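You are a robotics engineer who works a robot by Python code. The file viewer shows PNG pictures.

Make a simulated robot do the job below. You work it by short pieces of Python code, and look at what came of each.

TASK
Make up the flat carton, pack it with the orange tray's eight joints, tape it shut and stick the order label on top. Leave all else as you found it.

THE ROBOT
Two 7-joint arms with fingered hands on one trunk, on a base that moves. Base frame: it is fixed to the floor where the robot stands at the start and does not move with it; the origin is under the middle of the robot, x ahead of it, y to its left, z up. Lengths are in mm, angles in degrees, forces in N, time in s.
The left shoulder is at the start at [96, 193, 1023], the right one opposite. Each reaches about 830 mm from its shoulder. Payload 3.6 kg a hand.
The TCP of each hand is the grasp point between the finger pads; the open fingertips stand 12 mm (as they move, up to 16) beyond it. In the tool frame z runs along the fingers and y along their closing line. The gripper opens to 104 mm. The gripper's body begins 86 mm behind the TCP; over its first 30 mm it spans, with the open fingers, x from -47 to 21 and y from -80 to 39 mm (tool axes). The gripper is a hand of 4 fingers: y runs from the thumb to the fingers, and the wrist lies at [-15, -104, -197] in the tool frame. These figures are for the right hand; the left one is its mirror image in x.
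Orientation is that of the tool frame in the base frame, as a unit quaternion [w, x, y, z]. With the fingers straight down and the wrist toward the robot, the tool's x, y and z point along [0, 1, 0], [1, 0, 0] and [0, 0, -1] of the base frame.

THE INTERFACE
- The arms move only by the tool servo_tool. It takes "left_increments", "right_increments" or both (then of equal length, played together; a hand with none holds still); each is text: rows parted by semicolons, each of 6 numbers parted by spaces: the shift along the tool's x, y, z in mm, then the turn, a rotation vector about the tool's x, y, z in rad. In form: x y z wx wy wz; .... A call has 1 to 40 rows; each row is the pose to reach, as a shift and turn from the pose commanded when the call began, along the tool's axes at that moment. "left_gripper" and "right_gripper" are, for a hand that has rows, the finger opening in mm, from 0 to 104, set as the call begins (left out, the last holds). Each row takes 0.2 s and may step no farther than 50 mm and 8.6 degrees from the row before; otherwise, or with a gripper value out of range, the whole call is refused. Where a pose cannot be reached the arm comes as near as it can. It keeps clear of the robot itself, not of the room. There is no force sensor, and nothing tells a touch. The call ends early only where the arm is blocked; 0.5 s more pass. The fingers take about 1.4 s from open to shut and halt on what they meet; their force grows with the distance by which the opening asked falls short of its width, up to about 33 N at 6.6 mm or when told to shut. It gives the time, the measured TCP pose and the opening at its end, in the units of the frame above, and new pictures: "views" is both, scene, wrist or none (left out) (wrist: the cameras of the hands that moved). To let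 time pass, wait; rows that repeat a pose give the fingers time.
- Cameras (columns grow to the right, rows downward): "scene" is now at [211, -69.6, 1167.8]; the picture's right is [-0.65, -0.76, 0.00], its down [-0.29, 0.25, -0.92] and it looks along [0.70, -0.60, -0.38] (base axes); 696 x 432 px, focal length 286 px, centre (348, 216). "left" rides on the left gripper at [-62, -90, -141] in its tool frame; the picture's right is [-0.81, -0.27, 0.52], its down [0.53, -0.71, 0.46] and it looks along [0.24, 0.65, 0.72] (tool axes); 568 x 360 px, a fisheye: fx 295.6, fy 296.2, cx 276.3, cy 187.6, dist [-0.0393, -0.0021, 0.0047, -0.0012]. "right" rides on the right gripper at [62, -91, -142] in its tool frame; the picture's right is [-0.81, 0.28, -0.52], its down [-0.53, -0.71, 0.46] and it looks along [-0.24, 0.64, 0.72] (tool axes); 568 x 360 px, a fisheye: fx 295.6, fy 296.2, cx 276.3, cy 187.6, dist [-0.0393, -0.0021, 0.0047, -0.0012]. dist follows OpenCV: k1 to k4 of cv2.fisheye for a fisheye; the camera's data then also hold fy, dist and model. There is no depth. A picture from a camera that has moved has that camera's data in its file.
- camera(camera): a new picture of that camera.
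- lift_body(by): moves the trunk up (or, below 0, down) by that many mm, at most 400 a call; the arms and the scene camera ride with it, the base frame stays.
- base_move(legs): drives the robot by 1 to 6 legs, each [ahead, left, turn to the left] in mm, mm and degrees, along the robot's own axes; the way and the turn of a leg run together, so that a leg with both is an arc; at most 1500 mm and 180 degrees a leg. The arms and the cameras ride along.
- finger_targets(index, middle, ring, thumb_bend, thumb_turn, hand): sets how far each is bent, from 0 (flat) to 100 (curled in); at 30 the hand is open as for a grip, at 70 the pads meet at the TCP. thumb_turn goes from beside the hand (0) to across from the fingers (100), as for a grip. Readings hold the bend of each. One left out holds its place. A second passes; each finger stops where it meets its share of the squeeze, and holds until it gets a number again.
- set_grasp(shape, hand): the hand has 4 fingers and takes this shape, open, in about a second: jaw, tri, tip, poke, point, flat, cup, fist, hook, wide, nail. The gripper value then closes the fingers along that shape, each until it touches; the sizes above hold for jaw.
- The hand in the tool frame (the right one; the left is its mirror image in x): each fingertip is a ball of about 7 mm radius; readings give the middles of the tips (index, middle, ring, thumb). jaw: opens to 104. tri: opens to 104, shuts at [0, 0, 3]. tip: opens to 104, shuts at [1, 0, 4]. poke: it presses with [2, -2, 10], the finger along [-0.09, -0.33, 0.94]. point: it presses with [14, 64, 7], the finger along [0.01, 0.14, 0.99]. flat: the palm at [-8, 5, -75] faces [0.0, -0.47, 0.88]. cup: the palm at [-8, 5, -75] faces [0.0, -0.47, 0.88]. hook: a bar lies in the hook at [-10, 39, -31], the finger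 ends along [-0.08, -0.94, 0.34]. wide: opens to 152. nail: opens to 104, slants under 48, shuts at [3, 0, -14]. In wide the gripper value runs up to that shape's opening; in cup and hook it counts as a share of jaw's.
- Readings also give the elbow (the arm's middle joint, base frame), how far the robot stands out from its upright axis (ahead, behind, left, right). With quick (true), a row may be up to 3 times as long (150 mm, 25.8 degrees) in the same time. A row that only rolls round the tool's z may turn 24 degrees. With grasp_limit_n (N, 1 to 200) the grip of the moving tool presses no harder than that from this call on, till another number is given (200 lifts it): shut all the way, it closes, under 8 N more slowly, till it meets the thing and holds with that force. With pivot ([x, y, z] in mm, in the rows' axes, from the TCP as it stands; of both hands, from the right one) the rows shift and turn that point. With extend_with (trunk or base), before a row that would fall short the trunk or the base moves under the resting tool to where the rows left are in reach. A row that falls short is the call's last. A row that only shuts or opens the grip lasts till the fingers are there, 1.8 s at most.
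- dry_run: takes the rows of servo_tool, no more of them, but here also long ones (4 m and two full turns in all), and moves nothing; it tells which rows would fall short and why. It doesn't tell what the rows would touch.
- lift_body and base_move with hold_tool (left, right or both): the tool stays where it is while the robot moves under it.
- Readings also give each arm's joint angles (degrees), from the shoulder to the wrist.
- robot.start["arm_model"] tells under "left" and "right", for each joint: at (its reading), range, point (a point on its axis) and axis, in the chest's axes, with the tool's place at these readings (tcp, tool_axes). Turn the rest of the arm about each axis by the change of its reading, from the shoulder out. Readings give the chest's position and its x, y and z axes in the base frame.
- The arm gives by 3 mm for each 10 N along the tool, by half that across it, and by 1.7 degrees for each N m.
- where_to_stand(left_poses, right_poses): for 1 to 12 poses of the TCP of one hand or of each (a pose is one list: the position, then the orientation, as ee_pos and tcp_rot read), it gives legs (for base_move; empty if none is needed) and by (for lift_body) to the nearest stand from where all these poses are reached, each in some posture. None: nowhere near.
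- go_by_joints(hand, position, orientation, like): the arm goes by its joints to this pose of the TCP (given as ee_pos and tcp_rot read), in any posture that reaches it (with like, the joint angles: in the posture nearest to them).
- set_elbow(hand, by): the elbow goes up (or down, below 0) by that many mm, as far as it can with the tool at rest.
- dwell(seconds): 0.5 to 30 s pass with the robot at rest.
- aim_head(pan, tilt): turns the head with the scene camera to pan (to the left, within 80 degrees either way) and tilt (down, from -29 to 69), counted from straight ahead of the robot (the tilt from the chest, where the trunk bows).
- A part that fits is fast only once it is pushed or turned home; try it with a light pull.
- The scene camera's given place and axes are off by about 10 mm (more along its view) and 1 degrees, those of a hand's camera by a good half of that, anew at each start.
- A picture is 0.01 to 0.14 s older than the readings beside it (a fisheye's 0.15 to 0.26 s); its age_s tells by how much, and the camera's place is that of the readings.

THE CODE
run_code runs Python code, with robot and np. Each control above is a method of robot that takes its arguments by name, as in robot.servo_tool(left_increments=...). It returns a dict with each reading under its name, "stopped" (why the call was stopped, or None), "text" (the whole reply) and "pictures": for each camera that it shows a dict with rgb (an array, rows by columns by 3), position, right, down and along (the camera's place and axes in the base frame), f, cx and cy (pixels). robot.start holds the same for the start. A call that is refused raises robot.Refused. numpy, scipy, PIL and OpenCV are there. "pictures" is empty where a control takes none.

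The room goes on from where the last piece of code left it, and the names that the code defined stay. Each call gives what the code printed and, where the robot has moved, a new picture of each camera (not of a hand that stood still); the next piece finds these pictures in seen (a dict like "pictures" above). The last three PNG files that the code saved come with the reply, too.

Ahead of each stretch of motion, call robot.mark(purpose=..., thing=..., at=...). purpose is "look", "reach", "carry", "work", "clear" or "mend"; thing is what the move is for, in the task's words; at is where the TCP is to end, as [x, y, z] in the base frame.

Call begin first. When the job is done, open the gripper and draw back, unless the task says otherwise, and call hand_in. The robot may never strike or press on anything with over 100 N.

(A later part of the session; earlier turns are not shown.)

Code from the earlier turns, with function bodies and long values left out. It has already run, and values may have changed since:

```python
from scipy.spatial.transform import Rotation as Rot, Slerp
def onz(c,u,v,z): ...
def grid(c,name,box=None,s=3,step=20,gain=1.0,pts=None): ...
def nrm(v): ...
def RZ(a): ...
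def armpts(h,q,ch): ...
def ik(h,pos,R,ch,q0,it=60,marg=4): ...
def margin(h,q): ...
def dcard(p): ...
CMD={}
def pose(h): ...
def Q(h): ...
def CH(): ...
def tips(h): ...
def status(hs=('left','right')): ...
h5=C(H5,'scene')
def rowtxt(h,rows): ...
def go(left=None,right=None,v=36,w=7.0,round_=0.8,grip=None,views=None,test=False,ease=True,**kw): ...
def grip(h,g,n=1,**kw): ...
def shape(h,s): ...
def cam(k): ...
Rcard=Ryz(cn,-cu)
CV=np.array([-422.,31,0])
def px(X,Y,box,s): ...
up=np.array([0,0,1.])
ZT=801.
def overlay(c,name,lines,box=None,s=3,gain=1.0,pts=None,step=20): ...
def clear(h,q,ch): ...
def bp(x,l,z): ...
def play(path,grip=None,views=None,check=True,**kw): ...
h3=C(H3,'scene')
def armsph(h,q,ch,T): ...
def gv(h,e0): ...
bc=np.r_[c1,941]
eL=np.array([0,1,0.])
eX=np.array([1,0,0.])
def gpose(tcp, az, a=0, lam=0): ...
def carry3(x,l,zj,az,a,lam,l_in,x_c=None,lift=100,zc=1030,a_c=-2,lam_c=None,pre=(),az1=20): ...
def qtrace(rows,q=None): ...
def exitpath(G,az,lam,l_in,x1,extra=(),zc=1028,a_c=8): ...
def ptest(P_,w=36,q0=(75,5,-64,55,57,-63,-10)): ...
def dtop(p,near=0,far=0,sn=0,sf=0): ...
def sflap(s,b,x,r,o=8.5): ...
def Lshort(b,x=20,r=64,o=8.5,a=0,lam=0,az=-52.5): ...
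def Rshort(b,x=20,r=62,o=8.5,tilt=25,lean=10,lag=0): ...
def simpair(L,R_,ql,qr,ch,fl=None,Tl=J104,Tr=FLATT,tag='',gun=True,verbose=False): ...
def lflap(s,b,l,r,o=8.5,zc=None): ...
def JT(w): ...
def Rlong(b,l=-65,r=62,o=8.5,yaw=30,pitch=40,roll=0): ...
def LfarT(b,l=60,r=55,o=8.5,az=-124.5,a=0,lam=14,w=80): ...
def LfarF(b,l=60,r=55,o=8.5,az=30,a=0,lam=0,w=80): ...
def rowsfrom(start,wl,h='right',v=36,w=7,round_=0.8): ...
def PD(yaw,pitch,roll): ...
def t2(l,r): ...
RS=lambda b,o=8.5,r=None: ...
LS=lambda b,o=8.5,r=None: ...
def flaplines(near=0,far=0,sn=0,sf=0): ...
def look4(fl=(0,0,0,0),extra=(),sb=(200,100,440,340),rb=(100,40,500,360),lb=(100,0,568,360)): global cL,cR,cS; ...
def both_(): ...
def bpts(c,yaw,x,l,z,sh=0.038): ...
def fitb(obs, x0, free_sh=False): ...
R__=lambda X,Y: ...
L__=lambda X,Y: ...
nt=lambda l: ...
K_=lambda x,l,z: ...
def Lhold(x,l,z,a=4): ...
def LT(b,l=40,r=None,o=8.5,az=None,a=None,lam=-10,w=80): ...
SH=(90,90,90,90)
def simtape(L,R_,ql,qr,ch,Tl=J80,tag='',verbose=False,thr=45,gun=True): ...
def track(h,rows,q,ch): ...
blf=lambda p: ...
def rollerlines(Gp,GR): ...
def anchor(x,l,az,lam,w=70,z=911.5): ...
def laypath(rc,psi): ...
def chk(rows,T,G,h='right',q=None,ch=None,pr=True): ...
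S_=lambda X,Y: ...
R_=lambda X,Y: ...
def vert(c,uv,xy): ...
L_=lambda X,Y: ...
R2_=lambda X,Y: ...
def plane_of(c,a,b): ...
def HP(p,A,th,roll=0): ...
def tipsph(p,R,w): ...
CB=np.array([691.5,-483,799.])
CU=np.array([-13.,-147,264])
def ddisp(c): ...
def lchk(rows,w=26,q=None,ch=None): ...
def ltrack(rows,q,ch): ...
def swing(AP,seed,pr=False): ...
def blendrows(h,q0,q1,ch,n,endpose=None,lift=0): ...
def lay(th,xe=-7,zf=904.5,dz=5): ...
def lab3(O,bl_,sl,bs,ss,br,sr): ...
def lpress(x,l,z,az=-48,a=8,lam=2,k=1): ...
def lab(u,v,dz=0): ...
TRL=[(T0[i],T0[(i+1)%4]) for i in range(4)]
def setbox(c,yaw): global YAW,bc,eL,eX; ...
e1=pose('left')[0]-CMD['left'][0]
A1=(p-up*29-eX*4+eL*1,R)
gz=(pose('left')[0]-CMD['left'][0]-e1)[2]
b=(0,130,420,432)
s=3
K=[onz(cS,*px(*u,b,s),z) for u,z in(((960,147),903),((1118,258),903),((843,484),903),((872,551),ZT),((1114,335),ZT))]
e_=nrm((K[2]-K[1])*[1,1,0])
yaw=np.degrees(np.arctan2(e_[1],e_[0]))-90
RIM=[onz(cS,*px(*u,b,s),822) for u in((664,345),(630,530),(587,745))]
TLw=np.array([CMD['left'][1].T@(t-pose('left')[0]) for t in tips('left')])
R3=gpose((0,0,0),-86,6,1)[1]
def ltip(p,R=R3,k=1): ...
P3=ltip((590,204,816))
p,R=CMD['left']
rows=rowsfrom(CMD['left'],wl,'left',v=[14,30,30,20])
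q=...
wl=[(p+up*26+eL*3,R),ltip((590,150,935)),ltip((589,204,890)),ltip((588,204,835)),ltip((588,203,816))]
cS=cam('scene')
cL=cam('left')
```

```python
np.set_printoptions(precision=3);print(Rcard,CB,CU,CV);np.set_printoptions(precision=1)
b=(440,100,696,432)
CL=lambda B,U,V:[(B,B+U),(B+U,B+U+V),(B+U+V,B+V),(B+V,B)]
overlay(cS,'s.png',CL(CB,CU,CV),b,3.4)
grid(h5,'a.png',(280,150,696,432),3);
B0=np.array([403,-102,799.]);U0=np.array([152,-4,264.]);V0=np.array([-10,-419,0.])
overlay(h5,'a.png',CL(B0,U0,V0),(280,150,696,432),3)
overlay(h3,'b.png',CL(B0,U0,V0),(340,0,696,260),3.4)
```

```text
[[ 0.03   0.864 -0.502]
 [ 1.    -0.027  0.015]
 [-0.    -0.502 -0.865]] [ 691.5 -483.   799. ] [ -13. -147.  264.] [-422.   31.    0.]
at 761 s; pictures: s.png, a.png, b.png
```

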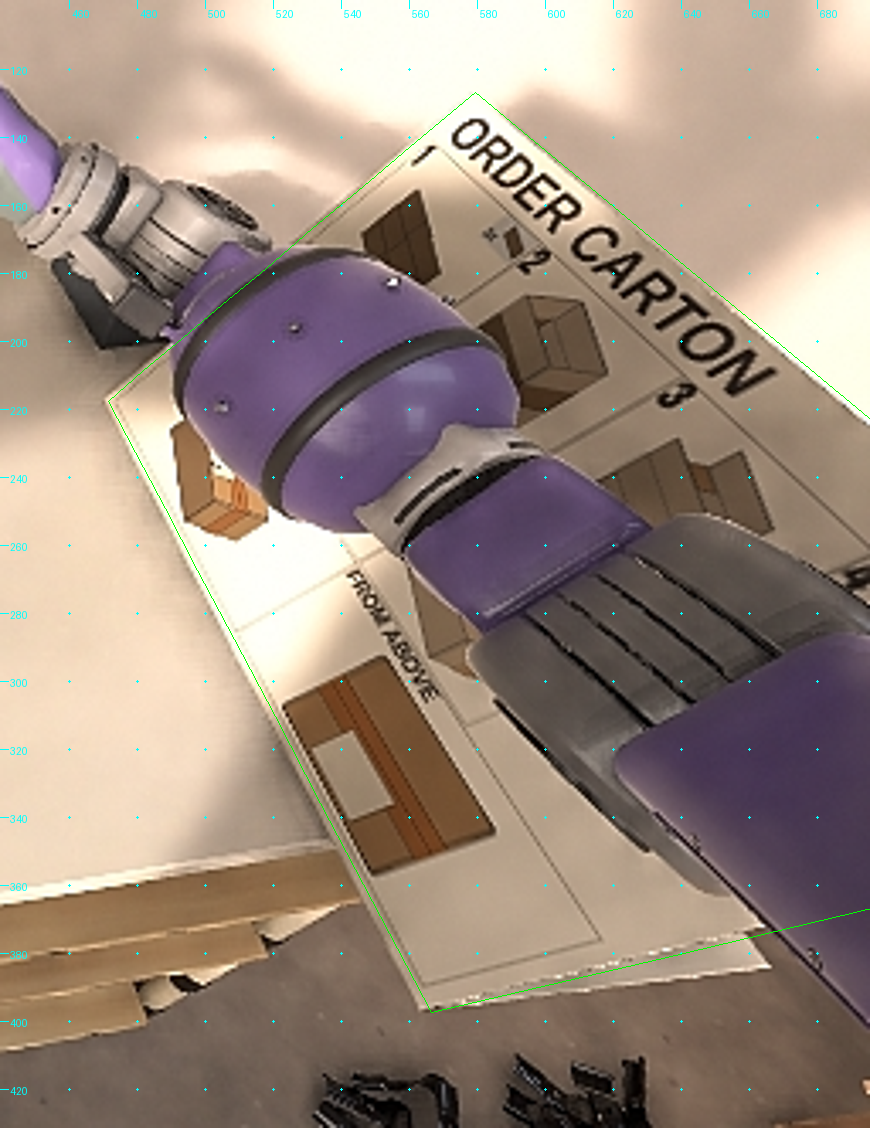

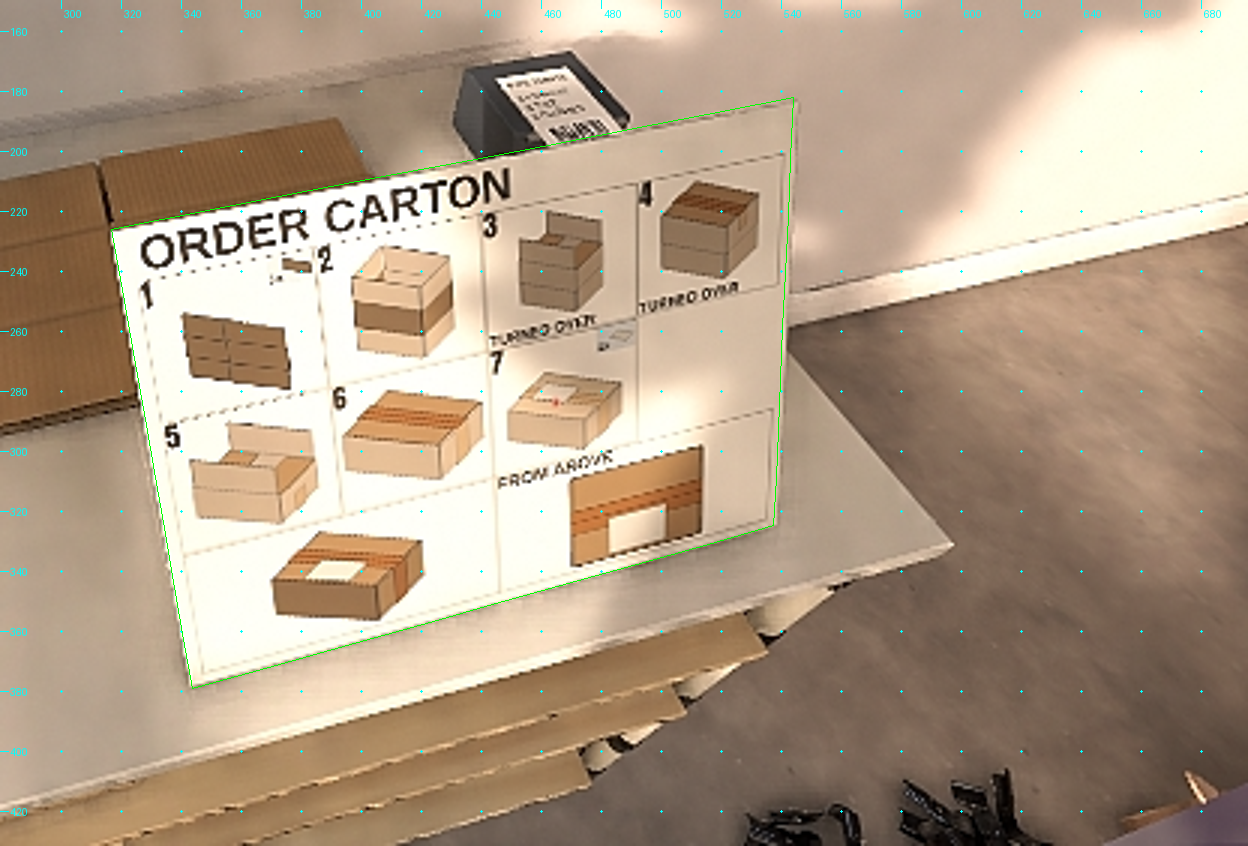

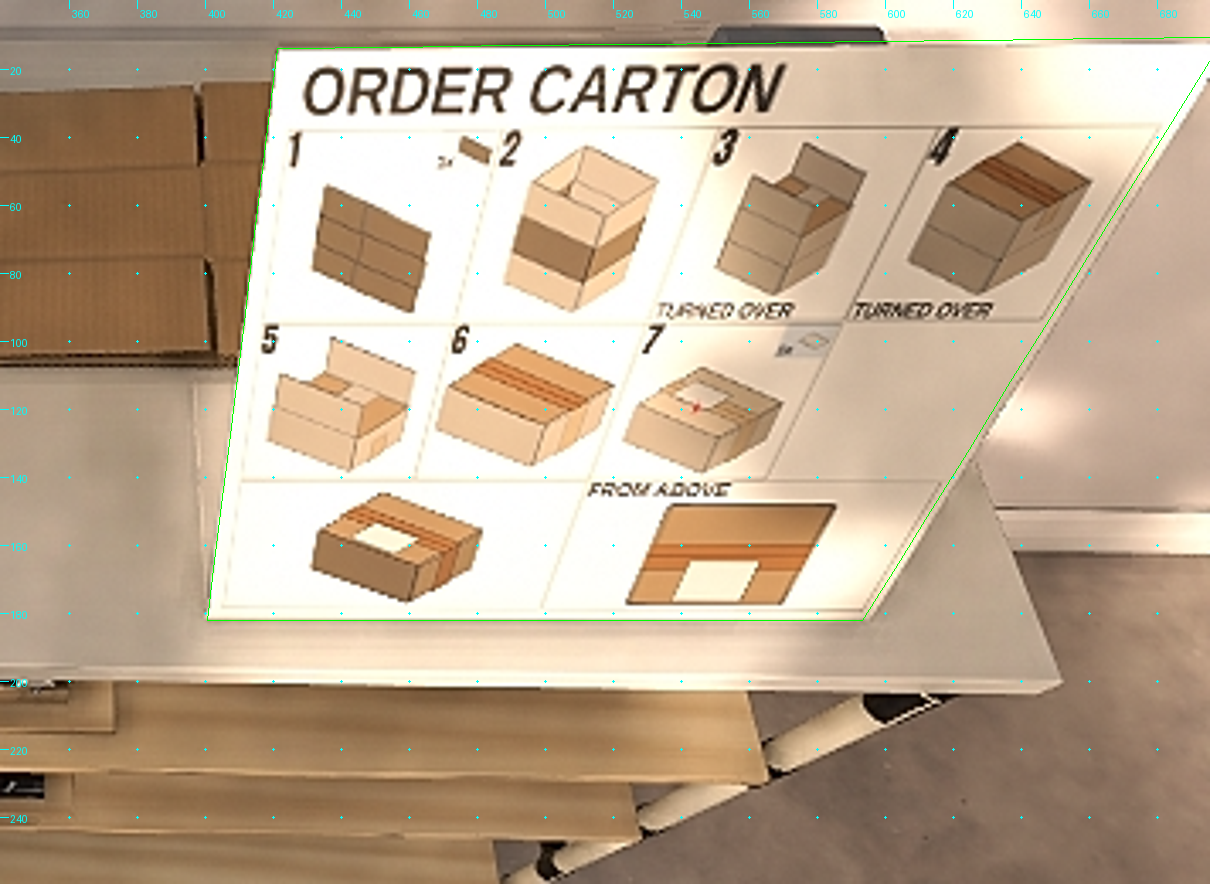

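```python
setbox((bc[0]+2,bc[1]-3),35.3)
RG=RZ(-92.8)@Rcard;GP=(np.array([468.,-593,1024.5]),RG);ax=-RG[:,2]
PRE=(GP[0]+ax*72,RG);PRE2=(GP[0]+ax*125,RG)
J56=np.array([[6,35,4],[-11,35,4],[-28,36,0],[0,-36,3.]])
def cpose(x,y,z,yaw): return (np.array([x,y,z],float),RZ(yaw)@Rcard)
CARRY=[cpose(468,-590,1072,-92.8),cpose(465,-510,1072,-88),cpose(472,-420,1072,-50),cpose(474,-370,1072,-20),cpose(495,-322,1066,0),cpose(510,-316,1040,0),cpose(530.5,-316.4,1024.5,0)]
rowsC=rowsfrom(GP,CARRY,v=25,w=5)
ch=CH();q0=Q('right')
def simR(rows,q,T=J56,card=True):
    mm=99;dc=999;em=0;el=[]
    for P_ in rows:
        q,e=ik('right',*P_,ch,q,it=25,marg=1);mm=min(mm,margin('right',q));em=max(em,e)
        if card: dc=min(dc,min(dcard(c)-r for c,r,n in armsph('right',q,ch,T)))
    return q,round(mm),round(em,1),round(dc)
res=[]
sl=Slerp([0,1],Rot.from_matrix([CMD['right'][1],RG]))
for p1 in [(640,-330,1160),(600,-400,1180),(620,-420,1140),(560,-350,1200),(660,-430,1170)]:
  for f1 in (.3,.45,.6):
    for p2,f2 in [((520,-560,1170),.8),((500,-540,1160),.95)]:
        wl=[(np.array(p1,float),sl(f1).as_matrix()),(np.array(p2,float),sl(f2).as_matrix()),PRE2]
        rows=rowsfrom(CMD['right'],wl,v=40,w=7.5,round_=1.5)
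        q,mm,em,dc=simR(rows,q0)
        q2,*_=simR(rowsfrom(PRE2,[GP]),q,card=False);q3,m3,e3,_=simR(rowsC,q2,card=False)
        print(p1,f1,p2,len(rows),np.round(q),np.round(armpts('right',q,ch)[3]),mm,em,dc,'|',np.round(q3),m3,e3)
```

```text
(640, -330, 1160) 0.3 (520, -560, 1170) 23 [-65. 146. -96.  58.  91.  99. 171.] [ 380. -454. 1319.] 1 78.5 42 | [-27. 146.   1. 104. -20.  28. 171.] 1 78.7
(640, -330, 1160) 0.3 (500, -540, 1160) 25 [  63.   85.  -27.   74.   73. -108.   78.] [ 190. -565. 1267.] 7 0.5 52 | [  66.   53.  -43.  107.   67. -104.   42.] 7 0.4
(640, -330, 1160) 0.45 (520, -560, 1170) 23 [ 103.   87.  -72.   74.   78. -104.   79.] [ 184. -566. 1283.] 11 0.3 50 | [ 94.  61. -81. 107.  80. -86.  47.] 20 0.4
(640, -330, 1160) 0.45 (500, -540, 1160) 25 [ 106.   87.  -75.   74.   79. -104.   79.] [ 184. -566. 1284.] 11 0.3 50 | [ 96.  61. -84. 107.  80. -85.  47.] 20 0.4
(640, -330, 1160) 0.6 (520, -560, 1170) 25 [ 103.   87.  -72.   74.   78. -104.   79.] [ 184. -566. 1283.] 11 0.4 52 | [ 94.  61. -80. 107.  79. -86.  47.] 20 0.4
(640, -330, 1160) 0.6 (500, -540, 1160) 25 [ 106.   87.  -75.   74.   79. -104.   79.] [ 184. -566. 1284.] 11 0.4 52 | [ 96.  61. -83. 107.  80. -85.  47.] 20 0.4
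(600, -400, 1180) 0.3 (520, -560, 1170) 23 [-65. 146. -96.  58.  91.  99. 171.] [ 380. -454. 1319.] 1 197.9 4 | [-27. 146.   1. 104. -20.  28. 171.] 1 78.7
(600, -400, 1180) 0.3 (500, -540, 1160) 25 [ -65.   93.   95.   74.   79. -103.   79.] [ 184. -566. 1286.] 1 167.1 43 | [-65. 120.  73. 107.  87. -75.  48.] 1 0.4
(600, -400, 1180) 0.45 (520, -560, 1170) 23 [-65. 146. -96.  58.  91.  99. 171.] [ 380. -454. 1319.] 1 78.5 42 | [-27. 146.   1. 104. -20.  28. 171.] 1 78.7
(600, -400, 1180) 0.45 (500, -540, 1160) 25 [-65. 146. -96.  58.  91.  99. 171.] [ 380. -454. 1319.] 1 96.9 17 | [-27. 146.   1. 104. -20.  28. 171.] 1 78.7
(600, -400, 1180) 0.6 (520, -560, 1170) 23 [  90.   87.  -58.   74.   77. -105.   78.] [ 185. -566. 1280.] 10 0.4 49 | [ 84.  60. -68. 107.  76. -92.  46.] 19 0.4
(600, -400, 1180) 0.6 (500, -540, 1160) 25 [  93.   87.  -61.   74.   78. -104.   78.] [ 185. -566. 1280.] 11 0.5 49 | [ 86.  60. -70. 107.  77. -91.  46.] 20 0.4
(620, -420, 1140) 0.3 (520, -560, 1170) 23 [-65. 146. -96.  58.  91.  99. 171.] [ 380. -454. 1319.] 1 197.8 3 | [-27. 146.   1. 104. -20.  28. 171.] 1 78.7
(620, -420, 1140) 0.3 (500, -540, 1160) 25 [ -65.   93.   95.   74.   79. -103.   79.] [ 184. -566. 1286.] 1 162.4 32 | [-65. 120.  73. 107.  87. -75.  48.] 1 0.4
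(620, -420, 1140) 0.45 (520, -560, 1170) 23 [-65. 146. -96.  58.  91.  99. 171.] [ 380. -454. 1319.] 1 78.5 42 | [-27. 146.   1. 104. -20.  28. 171.] 1 78.7
(620, -420, 1140) 0.45 (500, -540, 1160) 25 [-65. 146. -96.  58.  91.  99. 171.] [ 380. -454. 1319.] 1 96.8 16 | [-27. 146.   1. 104. -20.  28. 171.] 1 78.7
(620, -420, 1140) 0.6 (520, -560, 1170) 23 [ 106.   87.  -75.   74.   79. -104.   79.] [ 184. -566. 1284.] 11 0.5 49 | [ 96.  61. -84. 107.  80. -85.  47.] 20 0.4
(620, -420, 1140) 0.6 (500, -540, 1160) 25 [ 109.   87.  -78.   74.   79. -104.   79.] [ 184. -566. 1284.] 11 0.4 49 | [ 98.  61. -86. 107.  81. -84.  47.] 20 0.4
(560, -350, 1200) 0.3 (520, -560, 1170) 23 [-65. 146. -96.  58.  91.  99. 171.] [ 380. -454. 1319.] 1 198.0 4 | [-27. 146.   1. 104. -20.  28. 171.] 1 78.7
(560, -350, 1200) 0.3 (500, -540, 1160) 25 [ -65.   93.   95.   74.   79. -103.   79.] [ 184. -566. 1286.] 1 152.2 51 | [-65. 120.  73. 107.  87. -75.  48.] 1 0.4
(560, -350, 1200) 0.45 (520, -560, 1170) 23 [ -54.   93.   83.   74.   80. -103.   79.] [ 183. -566. 1288.] 12 0.3 50 | [-65. 120.  73. 107.  87. -75.  48.] 1 0.4
(560, -350, 1200) 0.45 (500, -540, 1160) 25 [ -52.   93.   81.   74.   80. -103.   79.] [ 183. -566. 1289.] 12 0.4 49 | [-65. 120.  73. 107.  87. -75.  48.] 1 0.4
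(560, -350, 1200) 0.6 (520, -560, 1170) 24 [  57.   83.  -19.   73.   71. -109.   77.] [ 193. -564. 1259.] 6 0.5 49 | [  63.   51.  -39.  107.   64. -106.   40.] 4 0.5
(560, -350, 1200) 0.6 (500, -540, 1160) 25 [  64.   85.  -28.   74.   73. -107.   78.] [ 189. -565. 1268.] 8 0.5 49 | [  67.   53.  -44.  107.   67. -103.   42.] 8 0.4
(660, -430, 1170) 0.3 (520, -560, 1170) 23 [-65. 146. -96.  58.  91.  99. 171.] [ 380. -454. 1319.] 1 78.5 42 | [-27. 146.   1. 104. -20.  28. 171.] 1 78.7
(660, -430, 1170) 0.3 (500, -540, 1160) 25 [-65. 146. -96.  58.  91.  99. 171.] [ 380. -454. 1319.] 1 96.8 16 | [-27. 146.   1. 104. -20.  28. 171.] 1 78.7
(660, -430, 1170) 0.45 (520, -560, 1170) 23 [ 121.   63. -146.    3.  -37.   98.  171.] [ 300. -525. 1294.] 1 175.2 33 | [ 100.   11. -139.    3.  -38.  103.  171.] 1 220.1
(660, -430, 1170) 0.45 (500, -540, 1160) 25 [ 121.   63. -146.    3.  -37.   98.  171.] [ 300. -525. 1294.] 1 203.0 22 | [ 100.   11. -139.    3.  -38.  103.  171.] 1 220.1
(660, -430, 1170) 0.6 (520, -560, 1170) 23 [ 163.   86. -137.   74.   83. -100.   79.] [ 181. -566. 1299.] 1 0.4 51 | [ 136.   53. -136.  107.   96.  -61.   48.] 3 0.4
(660, -430, 1170) 0.6 (500, -540, 1160) 25 [ 167.   86. -141.   74.   84. -100.   79.] [ 180. -566. 1300.] 1 0.3 51 | [ 136.   53. -137.  107.   97.  -61.   48.] 2 0.4
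at 761 s; pictures: none, as the robot has not moved
```

```python
def showR(rows,q,T=J56,k=1):
    for i,P_ in enumerate(rows):
        q,e=ik('right',*P_,ch,q,it=25,marg=1);S=armsph('right',q,ch,T)
        if i%k==0: print(i,np.round(P_[0]),np.round(q),round(margin('right',q)),round(e),np.round(armpts('right',q,ch)[3]),min((round(dcard(c)-r),n) for c,r,n in S),{k:v for k,v in clear('right',q,ch).items() if v[0]<70 and k!='card'})
    return q
wl=[(np.array((640,-330,1160.)),sl(.5).as_matrix()),(np.array((515,-555,1165.)),sl(.87).as_matrix()),PRE2]
rowsR=rowsfrom(CMD['right'],wl,v=36,w=7,round_=2)
q=showR(rowsR,q0)
q=showR(rowsfrom(PRE2,[GP],v=30),q)
q=showR(rowsC,q,k=3)
print(robot.dry_run(right_increments=rowtxt('right',rowsR+rowsfrom(PRE2,[GP],v=30)))['text'][:900])
```

```text
0 [ 692. -214. 1083.] [ 51.  36. -32.  63. -17.  55.  97.] 59 0 [ 315. -425. 1078.] (102, 'fore') {}
1 [ 688. -222. 1088.] [ 48.  39. -32.  71. -16.  47. 101.] 62 0 [ 297. -442. 1078.] (88, 'fore') {}
2 [ 683. -233. 1096.] [ 45.  44. -31.  80. -15.  37. 106.] 64 0 [ 276. -464. 1084.] (71, 'fore') {}
3 [ 679. -244. 1103.] [ 42.  50. -31.  88. -13.  27. 111.] 56 0 [ 259. -484. 1096.] (59, 'fore') {}
4 [ 674. -255. 1110.] [ 41.  55. -33.  95. -12.  17. 116.] 49 0 [ 246. -504. 1115.] (51, 'fore') {}
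5 [ 669. -266. 1118.] [ 42.  62. -36. 101. -10.   8. 122.] 43 0 [ 236. -522. 1140.] (53, 'fore') {}
6 [ 664. -277. 1125.] [ 47.  68. -42. 106.  -7.   0. 128.] 38 0 [ 229. -538. 1172.] (70, 'fore') {}
7 [ 659. -288. 1132.] [ 58.  74. -54. 111.  -1.  -7. 131.] 33 0 [ 225. -550. 1208.] (99, 'fore') {}
8 [ 654. -299. 1140.] [ 75.  79. -71. 114.  14. -13. 126.] 30 0 [ 222. -556. 1239.] (126, 'fore') {}
9 [ 648. -311. 1147.] [ 86.  81. -80. 117.  30. -20. 116.] 27 0 [ 216. -560. 1255.] (142, 'fore') {}
10 [ 641. -326. 1153.] [ 92.  83. -82. 118.  44. -27. 109.] 26 0 [ 208. -562. 1264.] (152, 'fore') {}
11 [ 631. -345. 1157.] [ 96.  85. -82. 119.  54. -35. 104.] 25 0 [ 199. -564. 1270.] (160, 'fore') {}
12 [ 619. -367. 1160.] [ 98.  87. -80. 119.  62. -42. 101.] 25 0 [ 189. -566. 1274.] (166, 'fore') {}
13 [ 605. -393. 1161.] [100.  89. -79. 118.  69. -50.  98.] 26 0 [ 178. -567. 1278.] (173, 'fore') {}
14 [ 589. -421. 1162.] [101.  90. -78. 116.  74. -57.  96.] 28 0 [ 168. -568. 1280.] (160, 'fing') {}
15 [ 574. -450. 1163.] [103.  92. -76. 114.  79. -64.  94.] 30 0 [ 161. -569. 1282.] (140, 'fing') {}
16 [ 558. -478. 1163.] [104.  92. -75. 110.  82. -72.  93.] 34 0 [ 158. -569. 1283.] (120, 'fing') {}
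17 [ 542. -506. 1164.] [105.  92. -74. 106.  83. -79.  91.] 36 0 [ 158. -569. 1283.] (99, 'fing') {}
18 [ 526. -535. 1162.] [105.  92. -73. 101.  84. -86.  90.] 29 0 [ 160. -569. 1284.] (79, 'fing') {}
19 [ 511. -564. 1158.] [105.  91. -73.  95.  84. -92.  88.] 23 0 [ 163. -568. 1284.] (65, 'fing') {}
20 [ 495. -594. 1151.] [105.  90. -73.  89.  83. -97.  85.] 18 0 [ 168. -568. 1284.] (58, 'fing') {}
21 [ 479. -625. 1143.] [ 105.   89.  -73.   82.   81. -101.   82.] 14 0 [ 174. -567. 1284.] (61, 'fing') {}
22 [ 467. -648. 1135.] [ 105.   88.  -73.   76.   79. -103.   80.] 12 0 [ 182. -567. 1283.] (72, 'fing') {}
23 [ 463. -656. 1133.] [ 105.   87.  -74.   74.   78. -104.   79.] 11 0 [ 184. -566. 1283.] (77, 'fing') {}
0 [ 463. -653. 1128.] [ 104.   88.  -74.   75.   79. -103.   79.] 12 0 [ 182. -566. 1283.] (71, 'fing') {}
1 [ 464. -644. 1112.] [ 102.   89.  -75.   78.   80. -100.   82.] 15 0 [ 177. -567. 1281.] (56, 'fing') {}
2 [ 465. -631. 1090.] [100.  90. -78.  82.  82. -96.  85.] 19 0 [ 171. -568. 1279.] (37, 'fing') {}
3 [ 466. -618. 1067.] [ 98.  91. -80.  85.  83. -92.  89.] 23 0 [ 167. -568. 1277.] (27, 'fing') {}
4 [ 467. -605. 1045.] [ 96.  91. -82.  88.  83. -89.  92.] 26 0 [ 165. -568. 1276.] (24, 'fing') {}
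5 [ 468. -596. 1030.] [ 94.  91. -83.  90.  83. -86.  94.] 29 0 [ 166. -568. 1274.] (20, 'palm') {}
6 [ 468. -593. 1024.] [ 94.  91. -84.  90.  83. -85.  95.] 30 0 [ 166. -568. 1274.] (14, 'palm') {}
0 [ 468. -593. 1031.] [ 94.  91. -83.  90.  83. -86.  94.] 29 0 [ 165. -568. 1274.] (19, 'palm') {}
3 [ 467. -563. 1072.] [ 98.  91. -79.  97.  84. -94.  98.] 21 0 [ 163. -568. 1278.] (3, 'fing') {}
6 [ 466. -500. 1072.] [ 98.  90. -79. 108.  84. -95. 102.] 20 0 [ 168. -568. 1278.] (52, 'fing') {}
9 [ 469. -464. 1072.] [ 98.  88. -79. 111.  84. -94.  94.] 21 0 [ 182. -566. 1276.] (80, 'fing') {}
12 [ 471. -429. 1072.] [ 98.  84. -79. 114.  84. -94.  85.] 21 0 [ 201. -563. 1274.] (112, 'fing') {}
15 [ 473. -401. 1072.] [ 99.  81. -79. 116.  84. -93.  75.] 22 0 [ 218. -560. 1272.] (138, 'fing') {}
18 [ 474. -376. 1072.] [ 99.  78. -79. 117.  85. -92.  65.] 23 0 [ 236. -554. 1270.] (155, 'fore') {}
21 [ 486. -343. 1069.] [ 99.  71. -79. 117.  84. -91.  55.] 24 0 [ 269. -542. 1266.] (153, 'fore') {}
24 [ 512. -317. 1041.] [ 96.  64. -81. 111.  81. -88.  49.] 27 0 [ 303. -523. 1255.] (149, 'fore') {}
every row is in reach
right fingertips at the last pose, as now bent (base frame): [[466.0, -605.0, 1019.0], [457.0, -613.0, 1072.0], [441.0, -613.0, 1081.0], [468.0, -578.0, 1035.0]]
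at 761 s; pictures: scene
```

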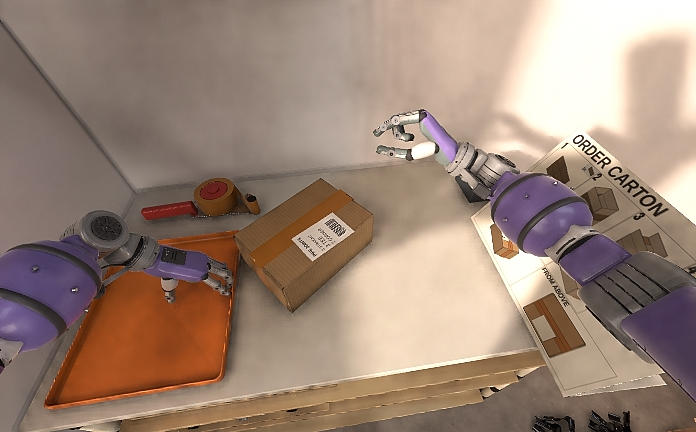

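```python
PRE3=(GP[0]+ax*112,RG)
qe,e=ik('right',*PRE3,ch,np.array([103,88,-74,76,79,-102,80.]));print(np.round(qe),e)
for lift in (0,40):
    rowsB=blendrows('right',q0,qe,ch,24,endpose=PRE3,lift=lift)
    q=showR(rowsB,q0,k=2)
    print(max(np.linalg.norm(a[0]-b[0]) for a,b in zip(rowsB,rowsB[1:])),max(np.degrees(Rot.from_matrix(a[1]@b[1].T).magnitude()) for a,b in zip(rowsB,rowsB[1:])))
p,R=CMD['left']
LH=(np.array([565,225,1000.]),gpose((0,0,0),-70,8,1)[1])
rowsL=rowsfrom(CMD['left'],[(p+np.array([0,5,35.]),R),LH],'left',v=[12,22])
print(len(rowsL),track('left',rowsL,Q('left'),ch))
```

```text
[ 103.   88.  -74.   76.   80. -102.   80.] 0.02022371199748023
0 [ 699. -215. 1085.] [ 53.  35. -32.  60. -17.  57.  96.] 58 0 [ 322. -420. 1080.] (104, 'fore') {}
2 [ 743. -255. 1113.] [ 55.  36. -30.  61. -17.  46.  98.] 59 0 [ 326. -430. 1091.] (103, 'fore') {}
4 [ 787. -315. 1144.] [ 58.  40. -29.  63. -17.  31. 103.] 61 0 [ 327. -445. 1109.] (100, 'fore') {}
6 [ 815. -381. 1166.] [ 62.  45. -33.  64. -17.  16. 110.] 62 0 [ 326. -466. 1134.] (97, 'fore') {}
8 [ 826. -451. 1179.] [ 70.  54. -47.  66. -14.   0. 122.] 50 0 [ 318. -494. 1176.] (99, 'fore') {}
10 [ 817. -520. 1181.] [ 90.  62. -78.  67.   3. -12. 126.] 46 0 [ 307. -519. 1237.] (121, 'fore') {}
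12 [ 789. -580. 1175.] [ 109.   66. -102.   69.   31.  -22.  114.] 45 0 [ 293. -530. 1280.] (125, 'palm') {}
14 [ 743. -629. 1161.] [ 119.   70. -109.   70.   52.  -35.   99.] 38 0 [ 273. -540. 1297.] (100, 'fing') {}
16 [ 682. -660. 1145.] [ 124.   74. -110.   72.   63.  -50.   91.] 37 0 [ 249. -549. 1301.] (71, 'fing') {}
18 [ 611. -672. 1130.] [ 128.   79. -109.   73.   71.  -68.   86.] 38 0 [ 225. -557. 1300.] (63, 'fing') {}
20 [ 533. -667. 1121.] [ 132.   84. -109.   75.   76.  -85.   83.] 30 0 [ 201. -563. 1295.] (61, 'fing') {}
22 [ 471. -651. 1121.] [ 134.   88. -107.   76.   81.  -99.   81.] 16 0 [ 181. -566. 1288.] (65, 'fing') {}
40.75037706751132 8.136527503858288
0 [ 699. -215. 1086.] [ 53.  35. -32.  60. -17.  57.  96.] 58 0 [ 322. -420. 1080.] (104, 'fore') {}
2 [ 743. -255. 1123.] [ 55.  37. -30.  63. -17.  45. 100.] 60 0 [ 325. -433. 1094.] (105, 'fore') {}
4 [ 787. -315. 1165.] [ 59.  42. -31.  65. -17.  29. 106.] 63 0 [ 327. -452. 1118.] (101, 'fore') {}
6 [ 815. -381. 1196.] [ 66.  48. -37.  67. -18.  13. 116.] 56 0 [ 326. -476. 1152.] (97, 'fore') {}
8 [ 826. -451. 1215.] [ 80.  57. -58.  68. -14.  -2. 129.] 43 0 [ 318. -505. 1208.] (117, 'fore') {}
10 [ 817. -520. 1221.] [106.  63. -95.  68.   8. -13. 129.] 43 0 [ 307. -522. 1276.] (155, 'fore') {}
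12 [ 789. -580. 1214.] [ 127.   64. -122.   69.   38.  -21.  115.] 25 0 [ 293. -526. 1320.] (163, 'palm') {}
14 [ 743. -629. 1198.] [ 138.   66. -132.   70.   61.  -32.   99.] 15 0 [ 274. -533. 1336.] (131, 'fing') {}
16 [ 682. -660. 1175.] [ 144.   71. -133.   71.   71.  -48.   91.] 14 0 [ 250. -543. 1336.] (101, 'fing') {}
18 [ 611. -672. 1151.] [ 149.   76. -134.   72.   77.  -65.   86.] 13 0 [ 226. -553. 1328.] (84, 'fing') {}
20 [ 533. -667. 1131.] [ 155.   82. -135.   74.   81.  -83.   83.] 12 0 [ 200. -561. 1313.] (71, 'fing') {}
22 [ 471. -651. 1122.] [ 159.   87. -134.   76.   82.  -98.   81.] 11 0 [ 180. -566. 1295.] (66, 'fing') {}
43.26595972326495 8.136527503858288
12 (array([ 59.9,  58.3, -38.2,  93.1,  90.1, -82.1, -46.9]), 33, {'lwall': 43, 'tray': 59})
at 761 s; pictures: none, as the robot has not moved
```

```python
best=[]
for p1 in [(690,-320,1150),(700,-360,1150),(720,-340,1140),(680,-340,1175),(730,-400,1150)]:
  for f1 in (.35,.42,.5):
    wl=[(np.array(p1,float),sl(f1).as_matrix()),(np.array((540,-575,1160.)),sl(.86).as_matrix()),PRE3]
    rows=rowsfrom(CMD['right'],wl,v=36,w=7,round_=2)
    q=q0;df=999;mm=99;em=0;dq=0
    for P_ in rows:
        q2,e=ik('right',*P_,ch,q,it=25,marg=1);dq=max(dq,abs(q2-q).max());q=q2;mm=min(mm,margin('right',q));em=max(em,e);df=min(df,min(dcard(c)-r for c,r,n in armsph('right',q,ch,J56) if n in('fore','upper','cam','wrist')))
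    q2,*_=simR(rowsfrom(PRE3,[GP]),q,card=False);q3,m3,e3,_=simR(rowsC,q2,card=False)
    print(p1,f1,len(rows),np.round(q),round(mm),round(em,1),'fore',round(df),'dq',round(dq),'|',np.round(q3),m3,e3)
```

```text
(690, -320, 1150) 0.35 24 [ 165.   87. -140.   76.   83.  -99.   81.] 1 0.5 fore 56 dq 32 | [ 136.   53. -137.  107.   97.  -61.   48.] 2 0.4
(690, -320, 1150) 0.42 24 [ 153.   88. -127.   76.   82. -100.   81.] 15 0.4 fore 56 dq 23 | [ 131.   56. -129.  107.   94.  -65.   48.] 13 0.5
(690, -320, 1150) 0.5 25 [ 134.   88. -107.   76.   81. -101.   81.] 14 0.4 fore 55 dq 18 | [ 119.   60. -112.  107.   88.  -73.   48.] 20 0.5
(700, -360, 1150) 0.35 24 [ 118.   63. -146.    3.  -33.   97.  171.] 1 177.1 fore 56 dq 61 | [ 100.   11. -139.    3.  -38.  103.  171.] 1 220.1
(700, -360, 1150) 0.42 24 [ 168.   87. -143.   76.   83.  -99.   81.] 1 0.4 fore 57 dq 40 | [ 136.   53. -137.  107.   97.  -61.   48.] 2 0.4
(700, -360, 1150) 0.5 24 [ 168.   87. -143.   76.   83.  -99.   81.] 1 0.4 fore 56 dq 26 | [ 136.   53. -137.  107.   97.  -61.   48.] 2 0.4
(720, -340, 1140) 0.35 24 [ 167.   87. -142.   76.   83.  -99.   81.] 1 0.4 fore 62 dq 58 | [ 136.   53. -137.  107.   97.  -61.   48.] 2 0.4
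(720, -340, 1140) 0.42 24 [ 168.   87. -143.   76.   83.  -99.   81.] 1 0.4 fore 60 dq 40 | [ 136.   53. -137.  107.   97.  -61.   48.] 2 0.4
(720, -340, 1140) 0.5 25 [ 168.   87. -143.   76.   83.  -99.   81.] 1 0.5 fore 59 dq 21 | [ 136.   53. -137.  107.   97.  -61.   48.] 2 0.4
(680, -340, 1175) 0.35 24 [ 166.   87. -140.   76.   83.  -99.   81.] 1 0.4 fore 54 dq 51 | [ 136.   53. -137.  107.   97.  -61.   48.] 2 0.4
(680, -340, 1175) 0.42 24 [ 167.   87. -142.   76.   83.  -99.   81.] 1 0.4 fore 54 dq 32 | [ 136.   53. -137.  107.   97.  -61.   48.] 2 0.4
(680, -340, 1175) 0.5 24 [ 150.   88. -124.   76.   82. -100.   81.] 15 0.3 fore 56 dq 24 | [ 129.   56. -127.  107.   93.  -66.   48.] 16 0.5
(730, -400, 1150) 0.35 24 [ 118.   63. -146.    3.  -33.   97.  171.] 1 177.1 fore 63 dq 56 | [ 100.   11. -139.    3.  -38.  103.  171.] 1 220.1
(730, -400, 1150) 0.42 24 [ 118.   63. -146.    3.  -33.   97.  171.] 1 177.1 fore 62 dq 61 | [ 100.   11. -139.    3.  -38.  103.  171.] 1 220.1
(730, -400, 1150) 0.5 24 [ 118.   63. -146.    3.  -33.   97.  171.] 1 177.1 fore 60 dq 41 | [ 100.   11. -139.    3.  -38.  103.  171.] 1 220.1
at 761 s; pictures: none, as the robot has not moved
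```

```python
wl=[(np.array((645,-330,1158.)),sl(.52).as_matrix()),(np.array((515,-555,1160.)),sl(.87).as_matrix()),PRE3]
rowsR=rowsfrom(CMD['right'],wl,v=38,w=7,round_=2)
p,R=CMD['left']
LH=(np.array([575,190,985.]),gpose((0,0,0),-82,8,1)[1])
rowsL=rowsfrom(CMD['left'],[(p+np.array([0,5,35.]),R),LH],'left',v=[10,14])
rowsL+=[rowsL[-1]]*(len(rowsR)-len(rowsL))
_=simtape(rowsL,rowsR,Q('left'),Q('right'),ch,Tl=TLw*[-1,1,1],gun=False,thr=70)
robot.mark(purpose='reach',thing='instruction card',at=[float(x) for x in GP[0]])
shape('right','jaw')
play({'left':rowsL,'right':rowsR},grip={'right':60})
status()
cS=cam('scene');cR=cam('right')
overlay(cS,'s.png',CL(CB,CU,CV),(400,40,696,432),2.8);overlay(cR,'r.png',CL(CB,CU,CV),(0,0,568,360),2.2,pts=[GP[0]])
```

```text
{'mL': (29, 23, ''), 'mR': (13, 23, ''), 'llwall': (67, 13, 'fore'), 'ltray': (58, 0, 'palm'), 'lbox': (66, 0, 'palm'), 'lfing': (45, 0, 'fing'), 'rcard': (52, 4, 'fore')} 
    L [ 63.  51. -42.  89.  89. -86. -56.] [ 312.  360. 1150.] R [ 106.   88.  -77.   76.   80. -102.   80.] [ 180. -567. 1282.]
left tcp [574.4 188.8 988.5] err [-0.6 -1.2  3.5] rot [ 0.1 -0.1  0.1] q [ 64.  51. -42.  89.  89. -86. -56.] el [314.3, 356.6, 1156.3] w 94.8 {'lwall': (67, 'fore')}
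right tcp [ 460.7 -648.1 1128.2] err [-2.9  0.9  6.8] rot [-0.1  0.  -0.1] q [  96.   88.  -66.   76.   79. -103.   80.] el [177.7, -565.8, 1283.3] w 60.2 {}
t 767.5 base [105.5, -65.5, 0.1] chest [121.5, -63.4, 1281.5]
at 768 s; pictures: scene, right, left, s.png, r.png
```

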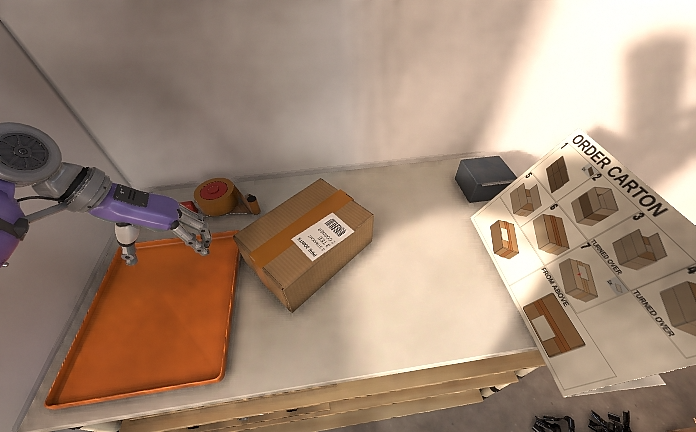

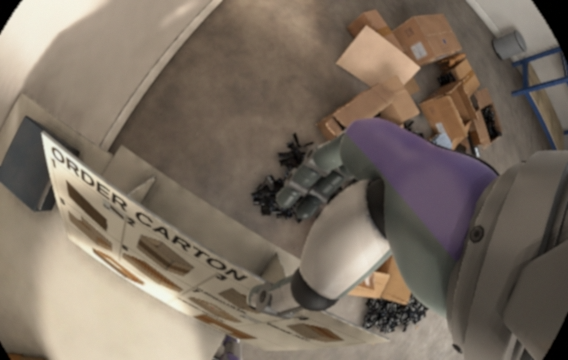

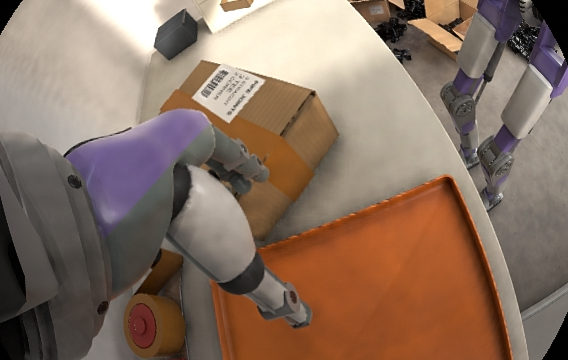

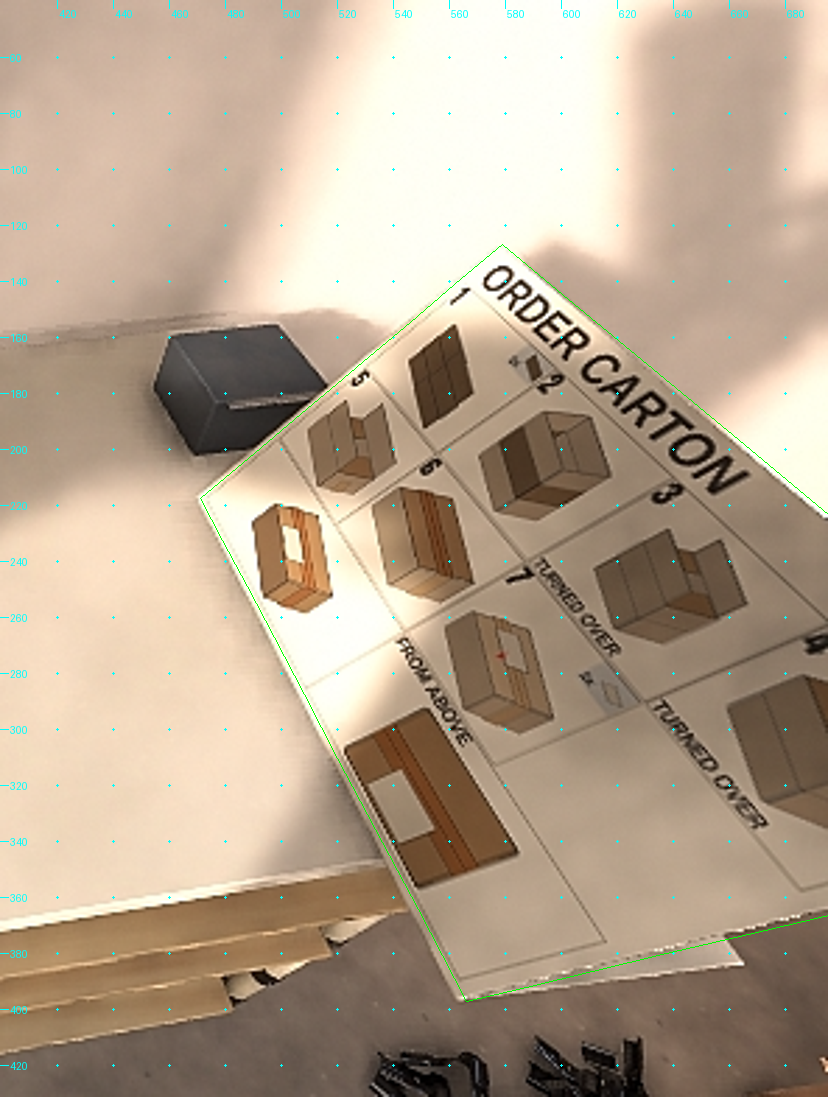

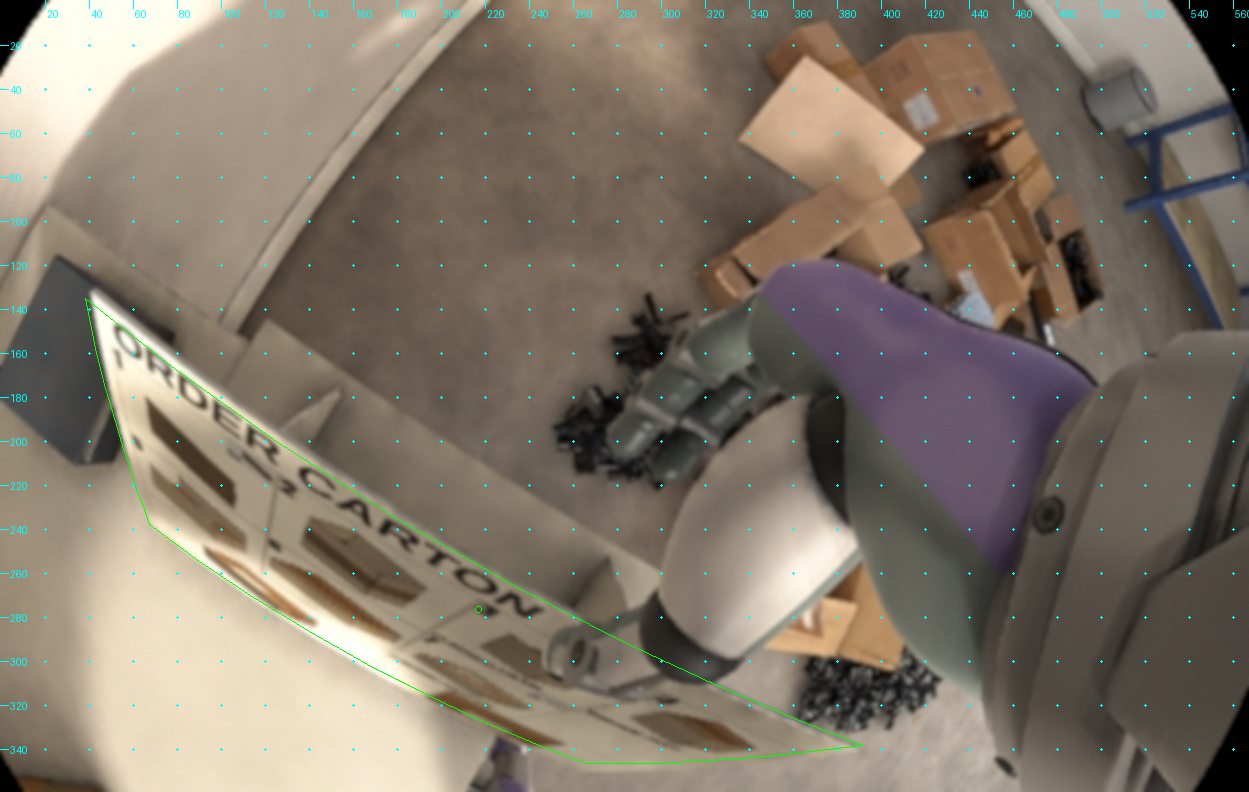

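```python
eR=pose('right')[0]-CMD['right'][0]
G1=(GP[0]+RG[:,1]*2.0-eR,RG)
robot.mark(purpose='reach',thing='instruction card',at=[float(x) for x in GP[0]])
go(right=[(G1[0]+ax*50,RG),G1],v=[26,16])
print(pose('right')[0]-CMD['right'][0],np.round(tips('right'),1))
grip('right',0)
status(('right',));print(np.round(tips('right'),1))
cS=cam('scene');cR=cam('right')
overlay(cS,'s.png',CL(CB,CU,CV),(400,40,696,432),2.8);overlay(cR,'r.png',CL(CB,CU,CV),(0,0,568,360),2.2,pts=[GP[0]])
```

```text
[ 0.8 -0.2  4.9] [[ 475.  -626.   999.1]
 [ 457.6 -626.2  998.3]
 [ 442.4 -626.1 1002.4]
 [ 474.2 -561.6 1038.3]]
right tcp [ 471.4 -595.8 1022.1] err [ 0.6 -0.1  5.4] rot [-0.2  0.   0. ] q [ 83.  90. -74.  89.  83. -85.  94.] el [169.2, -568.1, 1273.5] w 3.7 {'card': (13, 'palm')}
t 772.1 base [105.5, -65.5, 0.1] chest [121.4, -63.2, 1281.5]
[[ 476.8 -598.  1018.1]
 [ 461.4 -596.4 1019.7]
 [ 443.6 -595.4 1019.6]
 [ 473.4 -587.1 1024.3]]
at 772 s; pictures: scene, right, s.png, r.png
```

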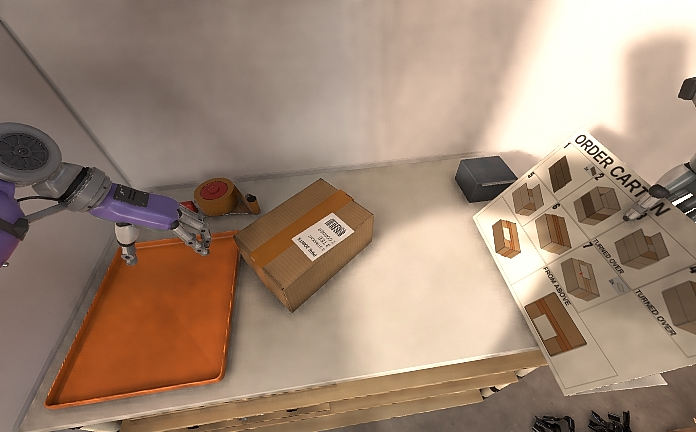

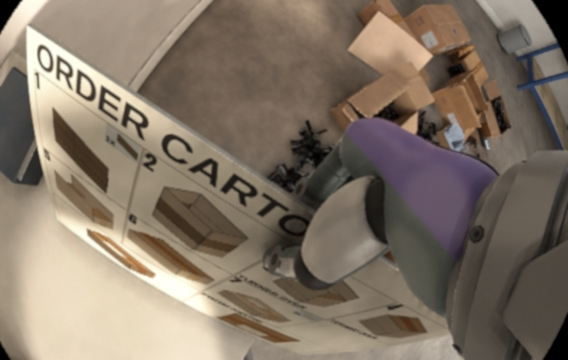

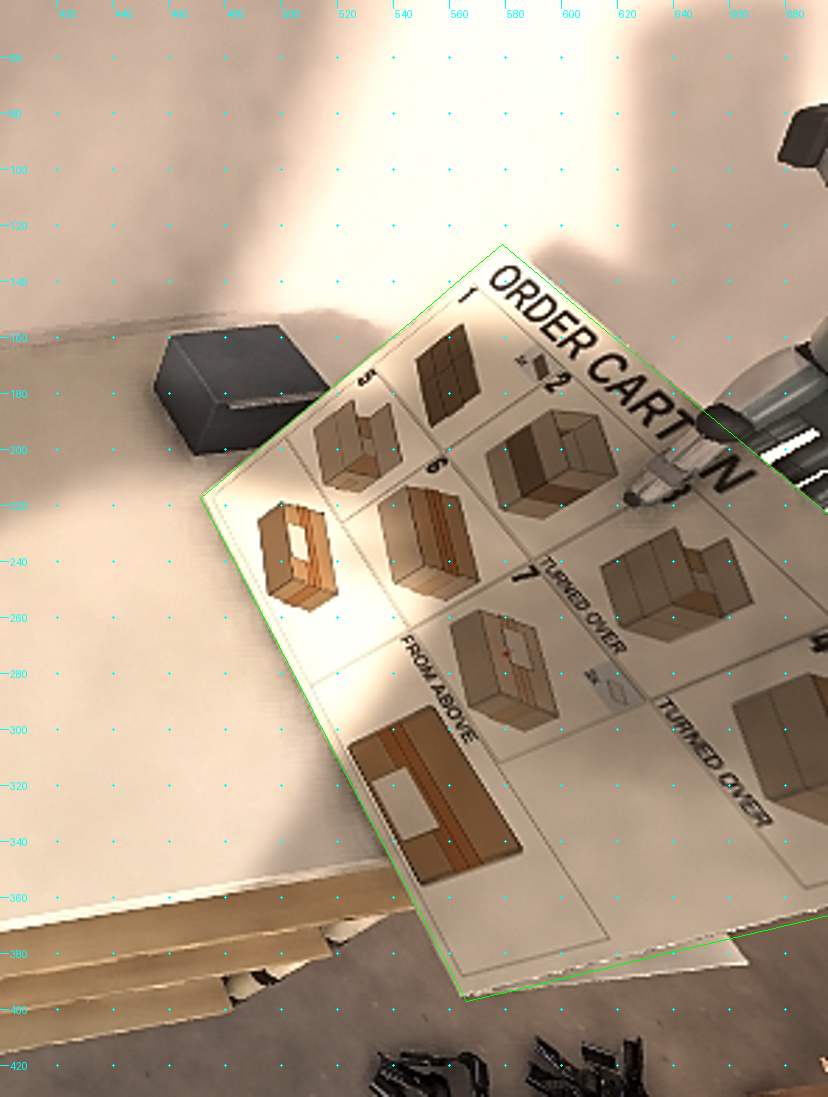

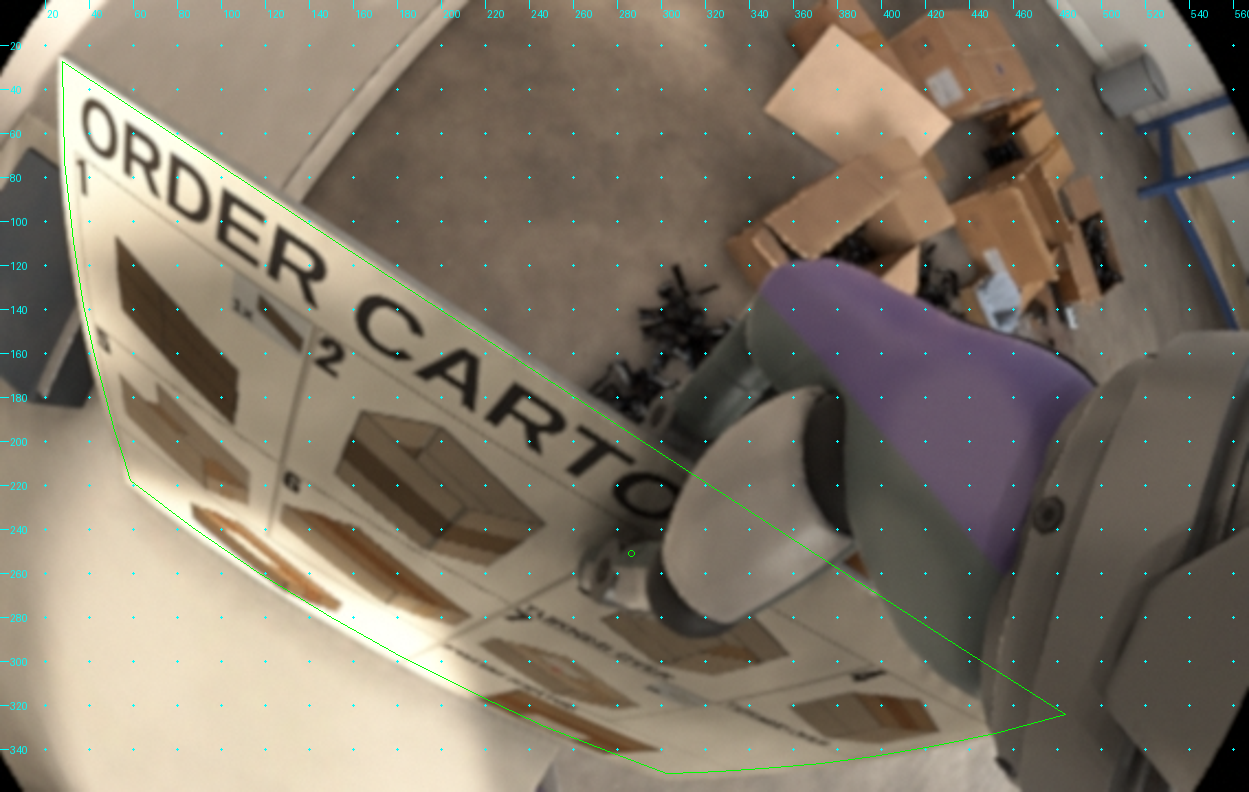

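```python
eR=pose('right')[0]-CMD['right'][0];GPa=pose('right')
CARDLOC=[GPa[1].T@(x+np.array([0,-3,0])-GPa[0]) for x in(CB,CB+CU,CB+CU+CV,CB+CV)]
def cp_(x,y,z,yaw): 
    P_=cpose(x,y,z,yaw);return (P_[0]-eR,P_[1])
wl=[cp_(471,-592,1058,-92.8),cp_(469,-560,1072,-92),cp_(467,-520,1072,-88)]
robot.mark(purpose='carry',thing='instruction card',at=[530.5,-316.4,1024.5])
go(right=wl,v=[12,18,20])
status(('right',))
cS=cam('scene');cR=cam('right')
def cardnow():
    p,R=pose('right');c=[p+R@x for x in CARDLOC];return [(c[i],c[(i+1)%4]) for i in range(4)]
overlay(cS,'s.png',cardnow(),(400,40,696,432),2.8);overlay(cR,'r.png',cardnow(),(0,0,568,360),2.2)
```

```text
right tcp [ 463.5 -520.7 1070.7] err [-2.9 -0.8  4.1] rot [-0.2  0.2  0.1] q [ 86.  91. -68. 105.  84. -94. 103.] el [161.6, -571.6, 1283.1] w 0.2 {'card': (63, 'palm')}
t 774.4 base [105.5, -65.5, 0.1] chest [121.4, -63.6, 1281.5]
at 774 s; pictures: scene, right, s.png, r.png
```

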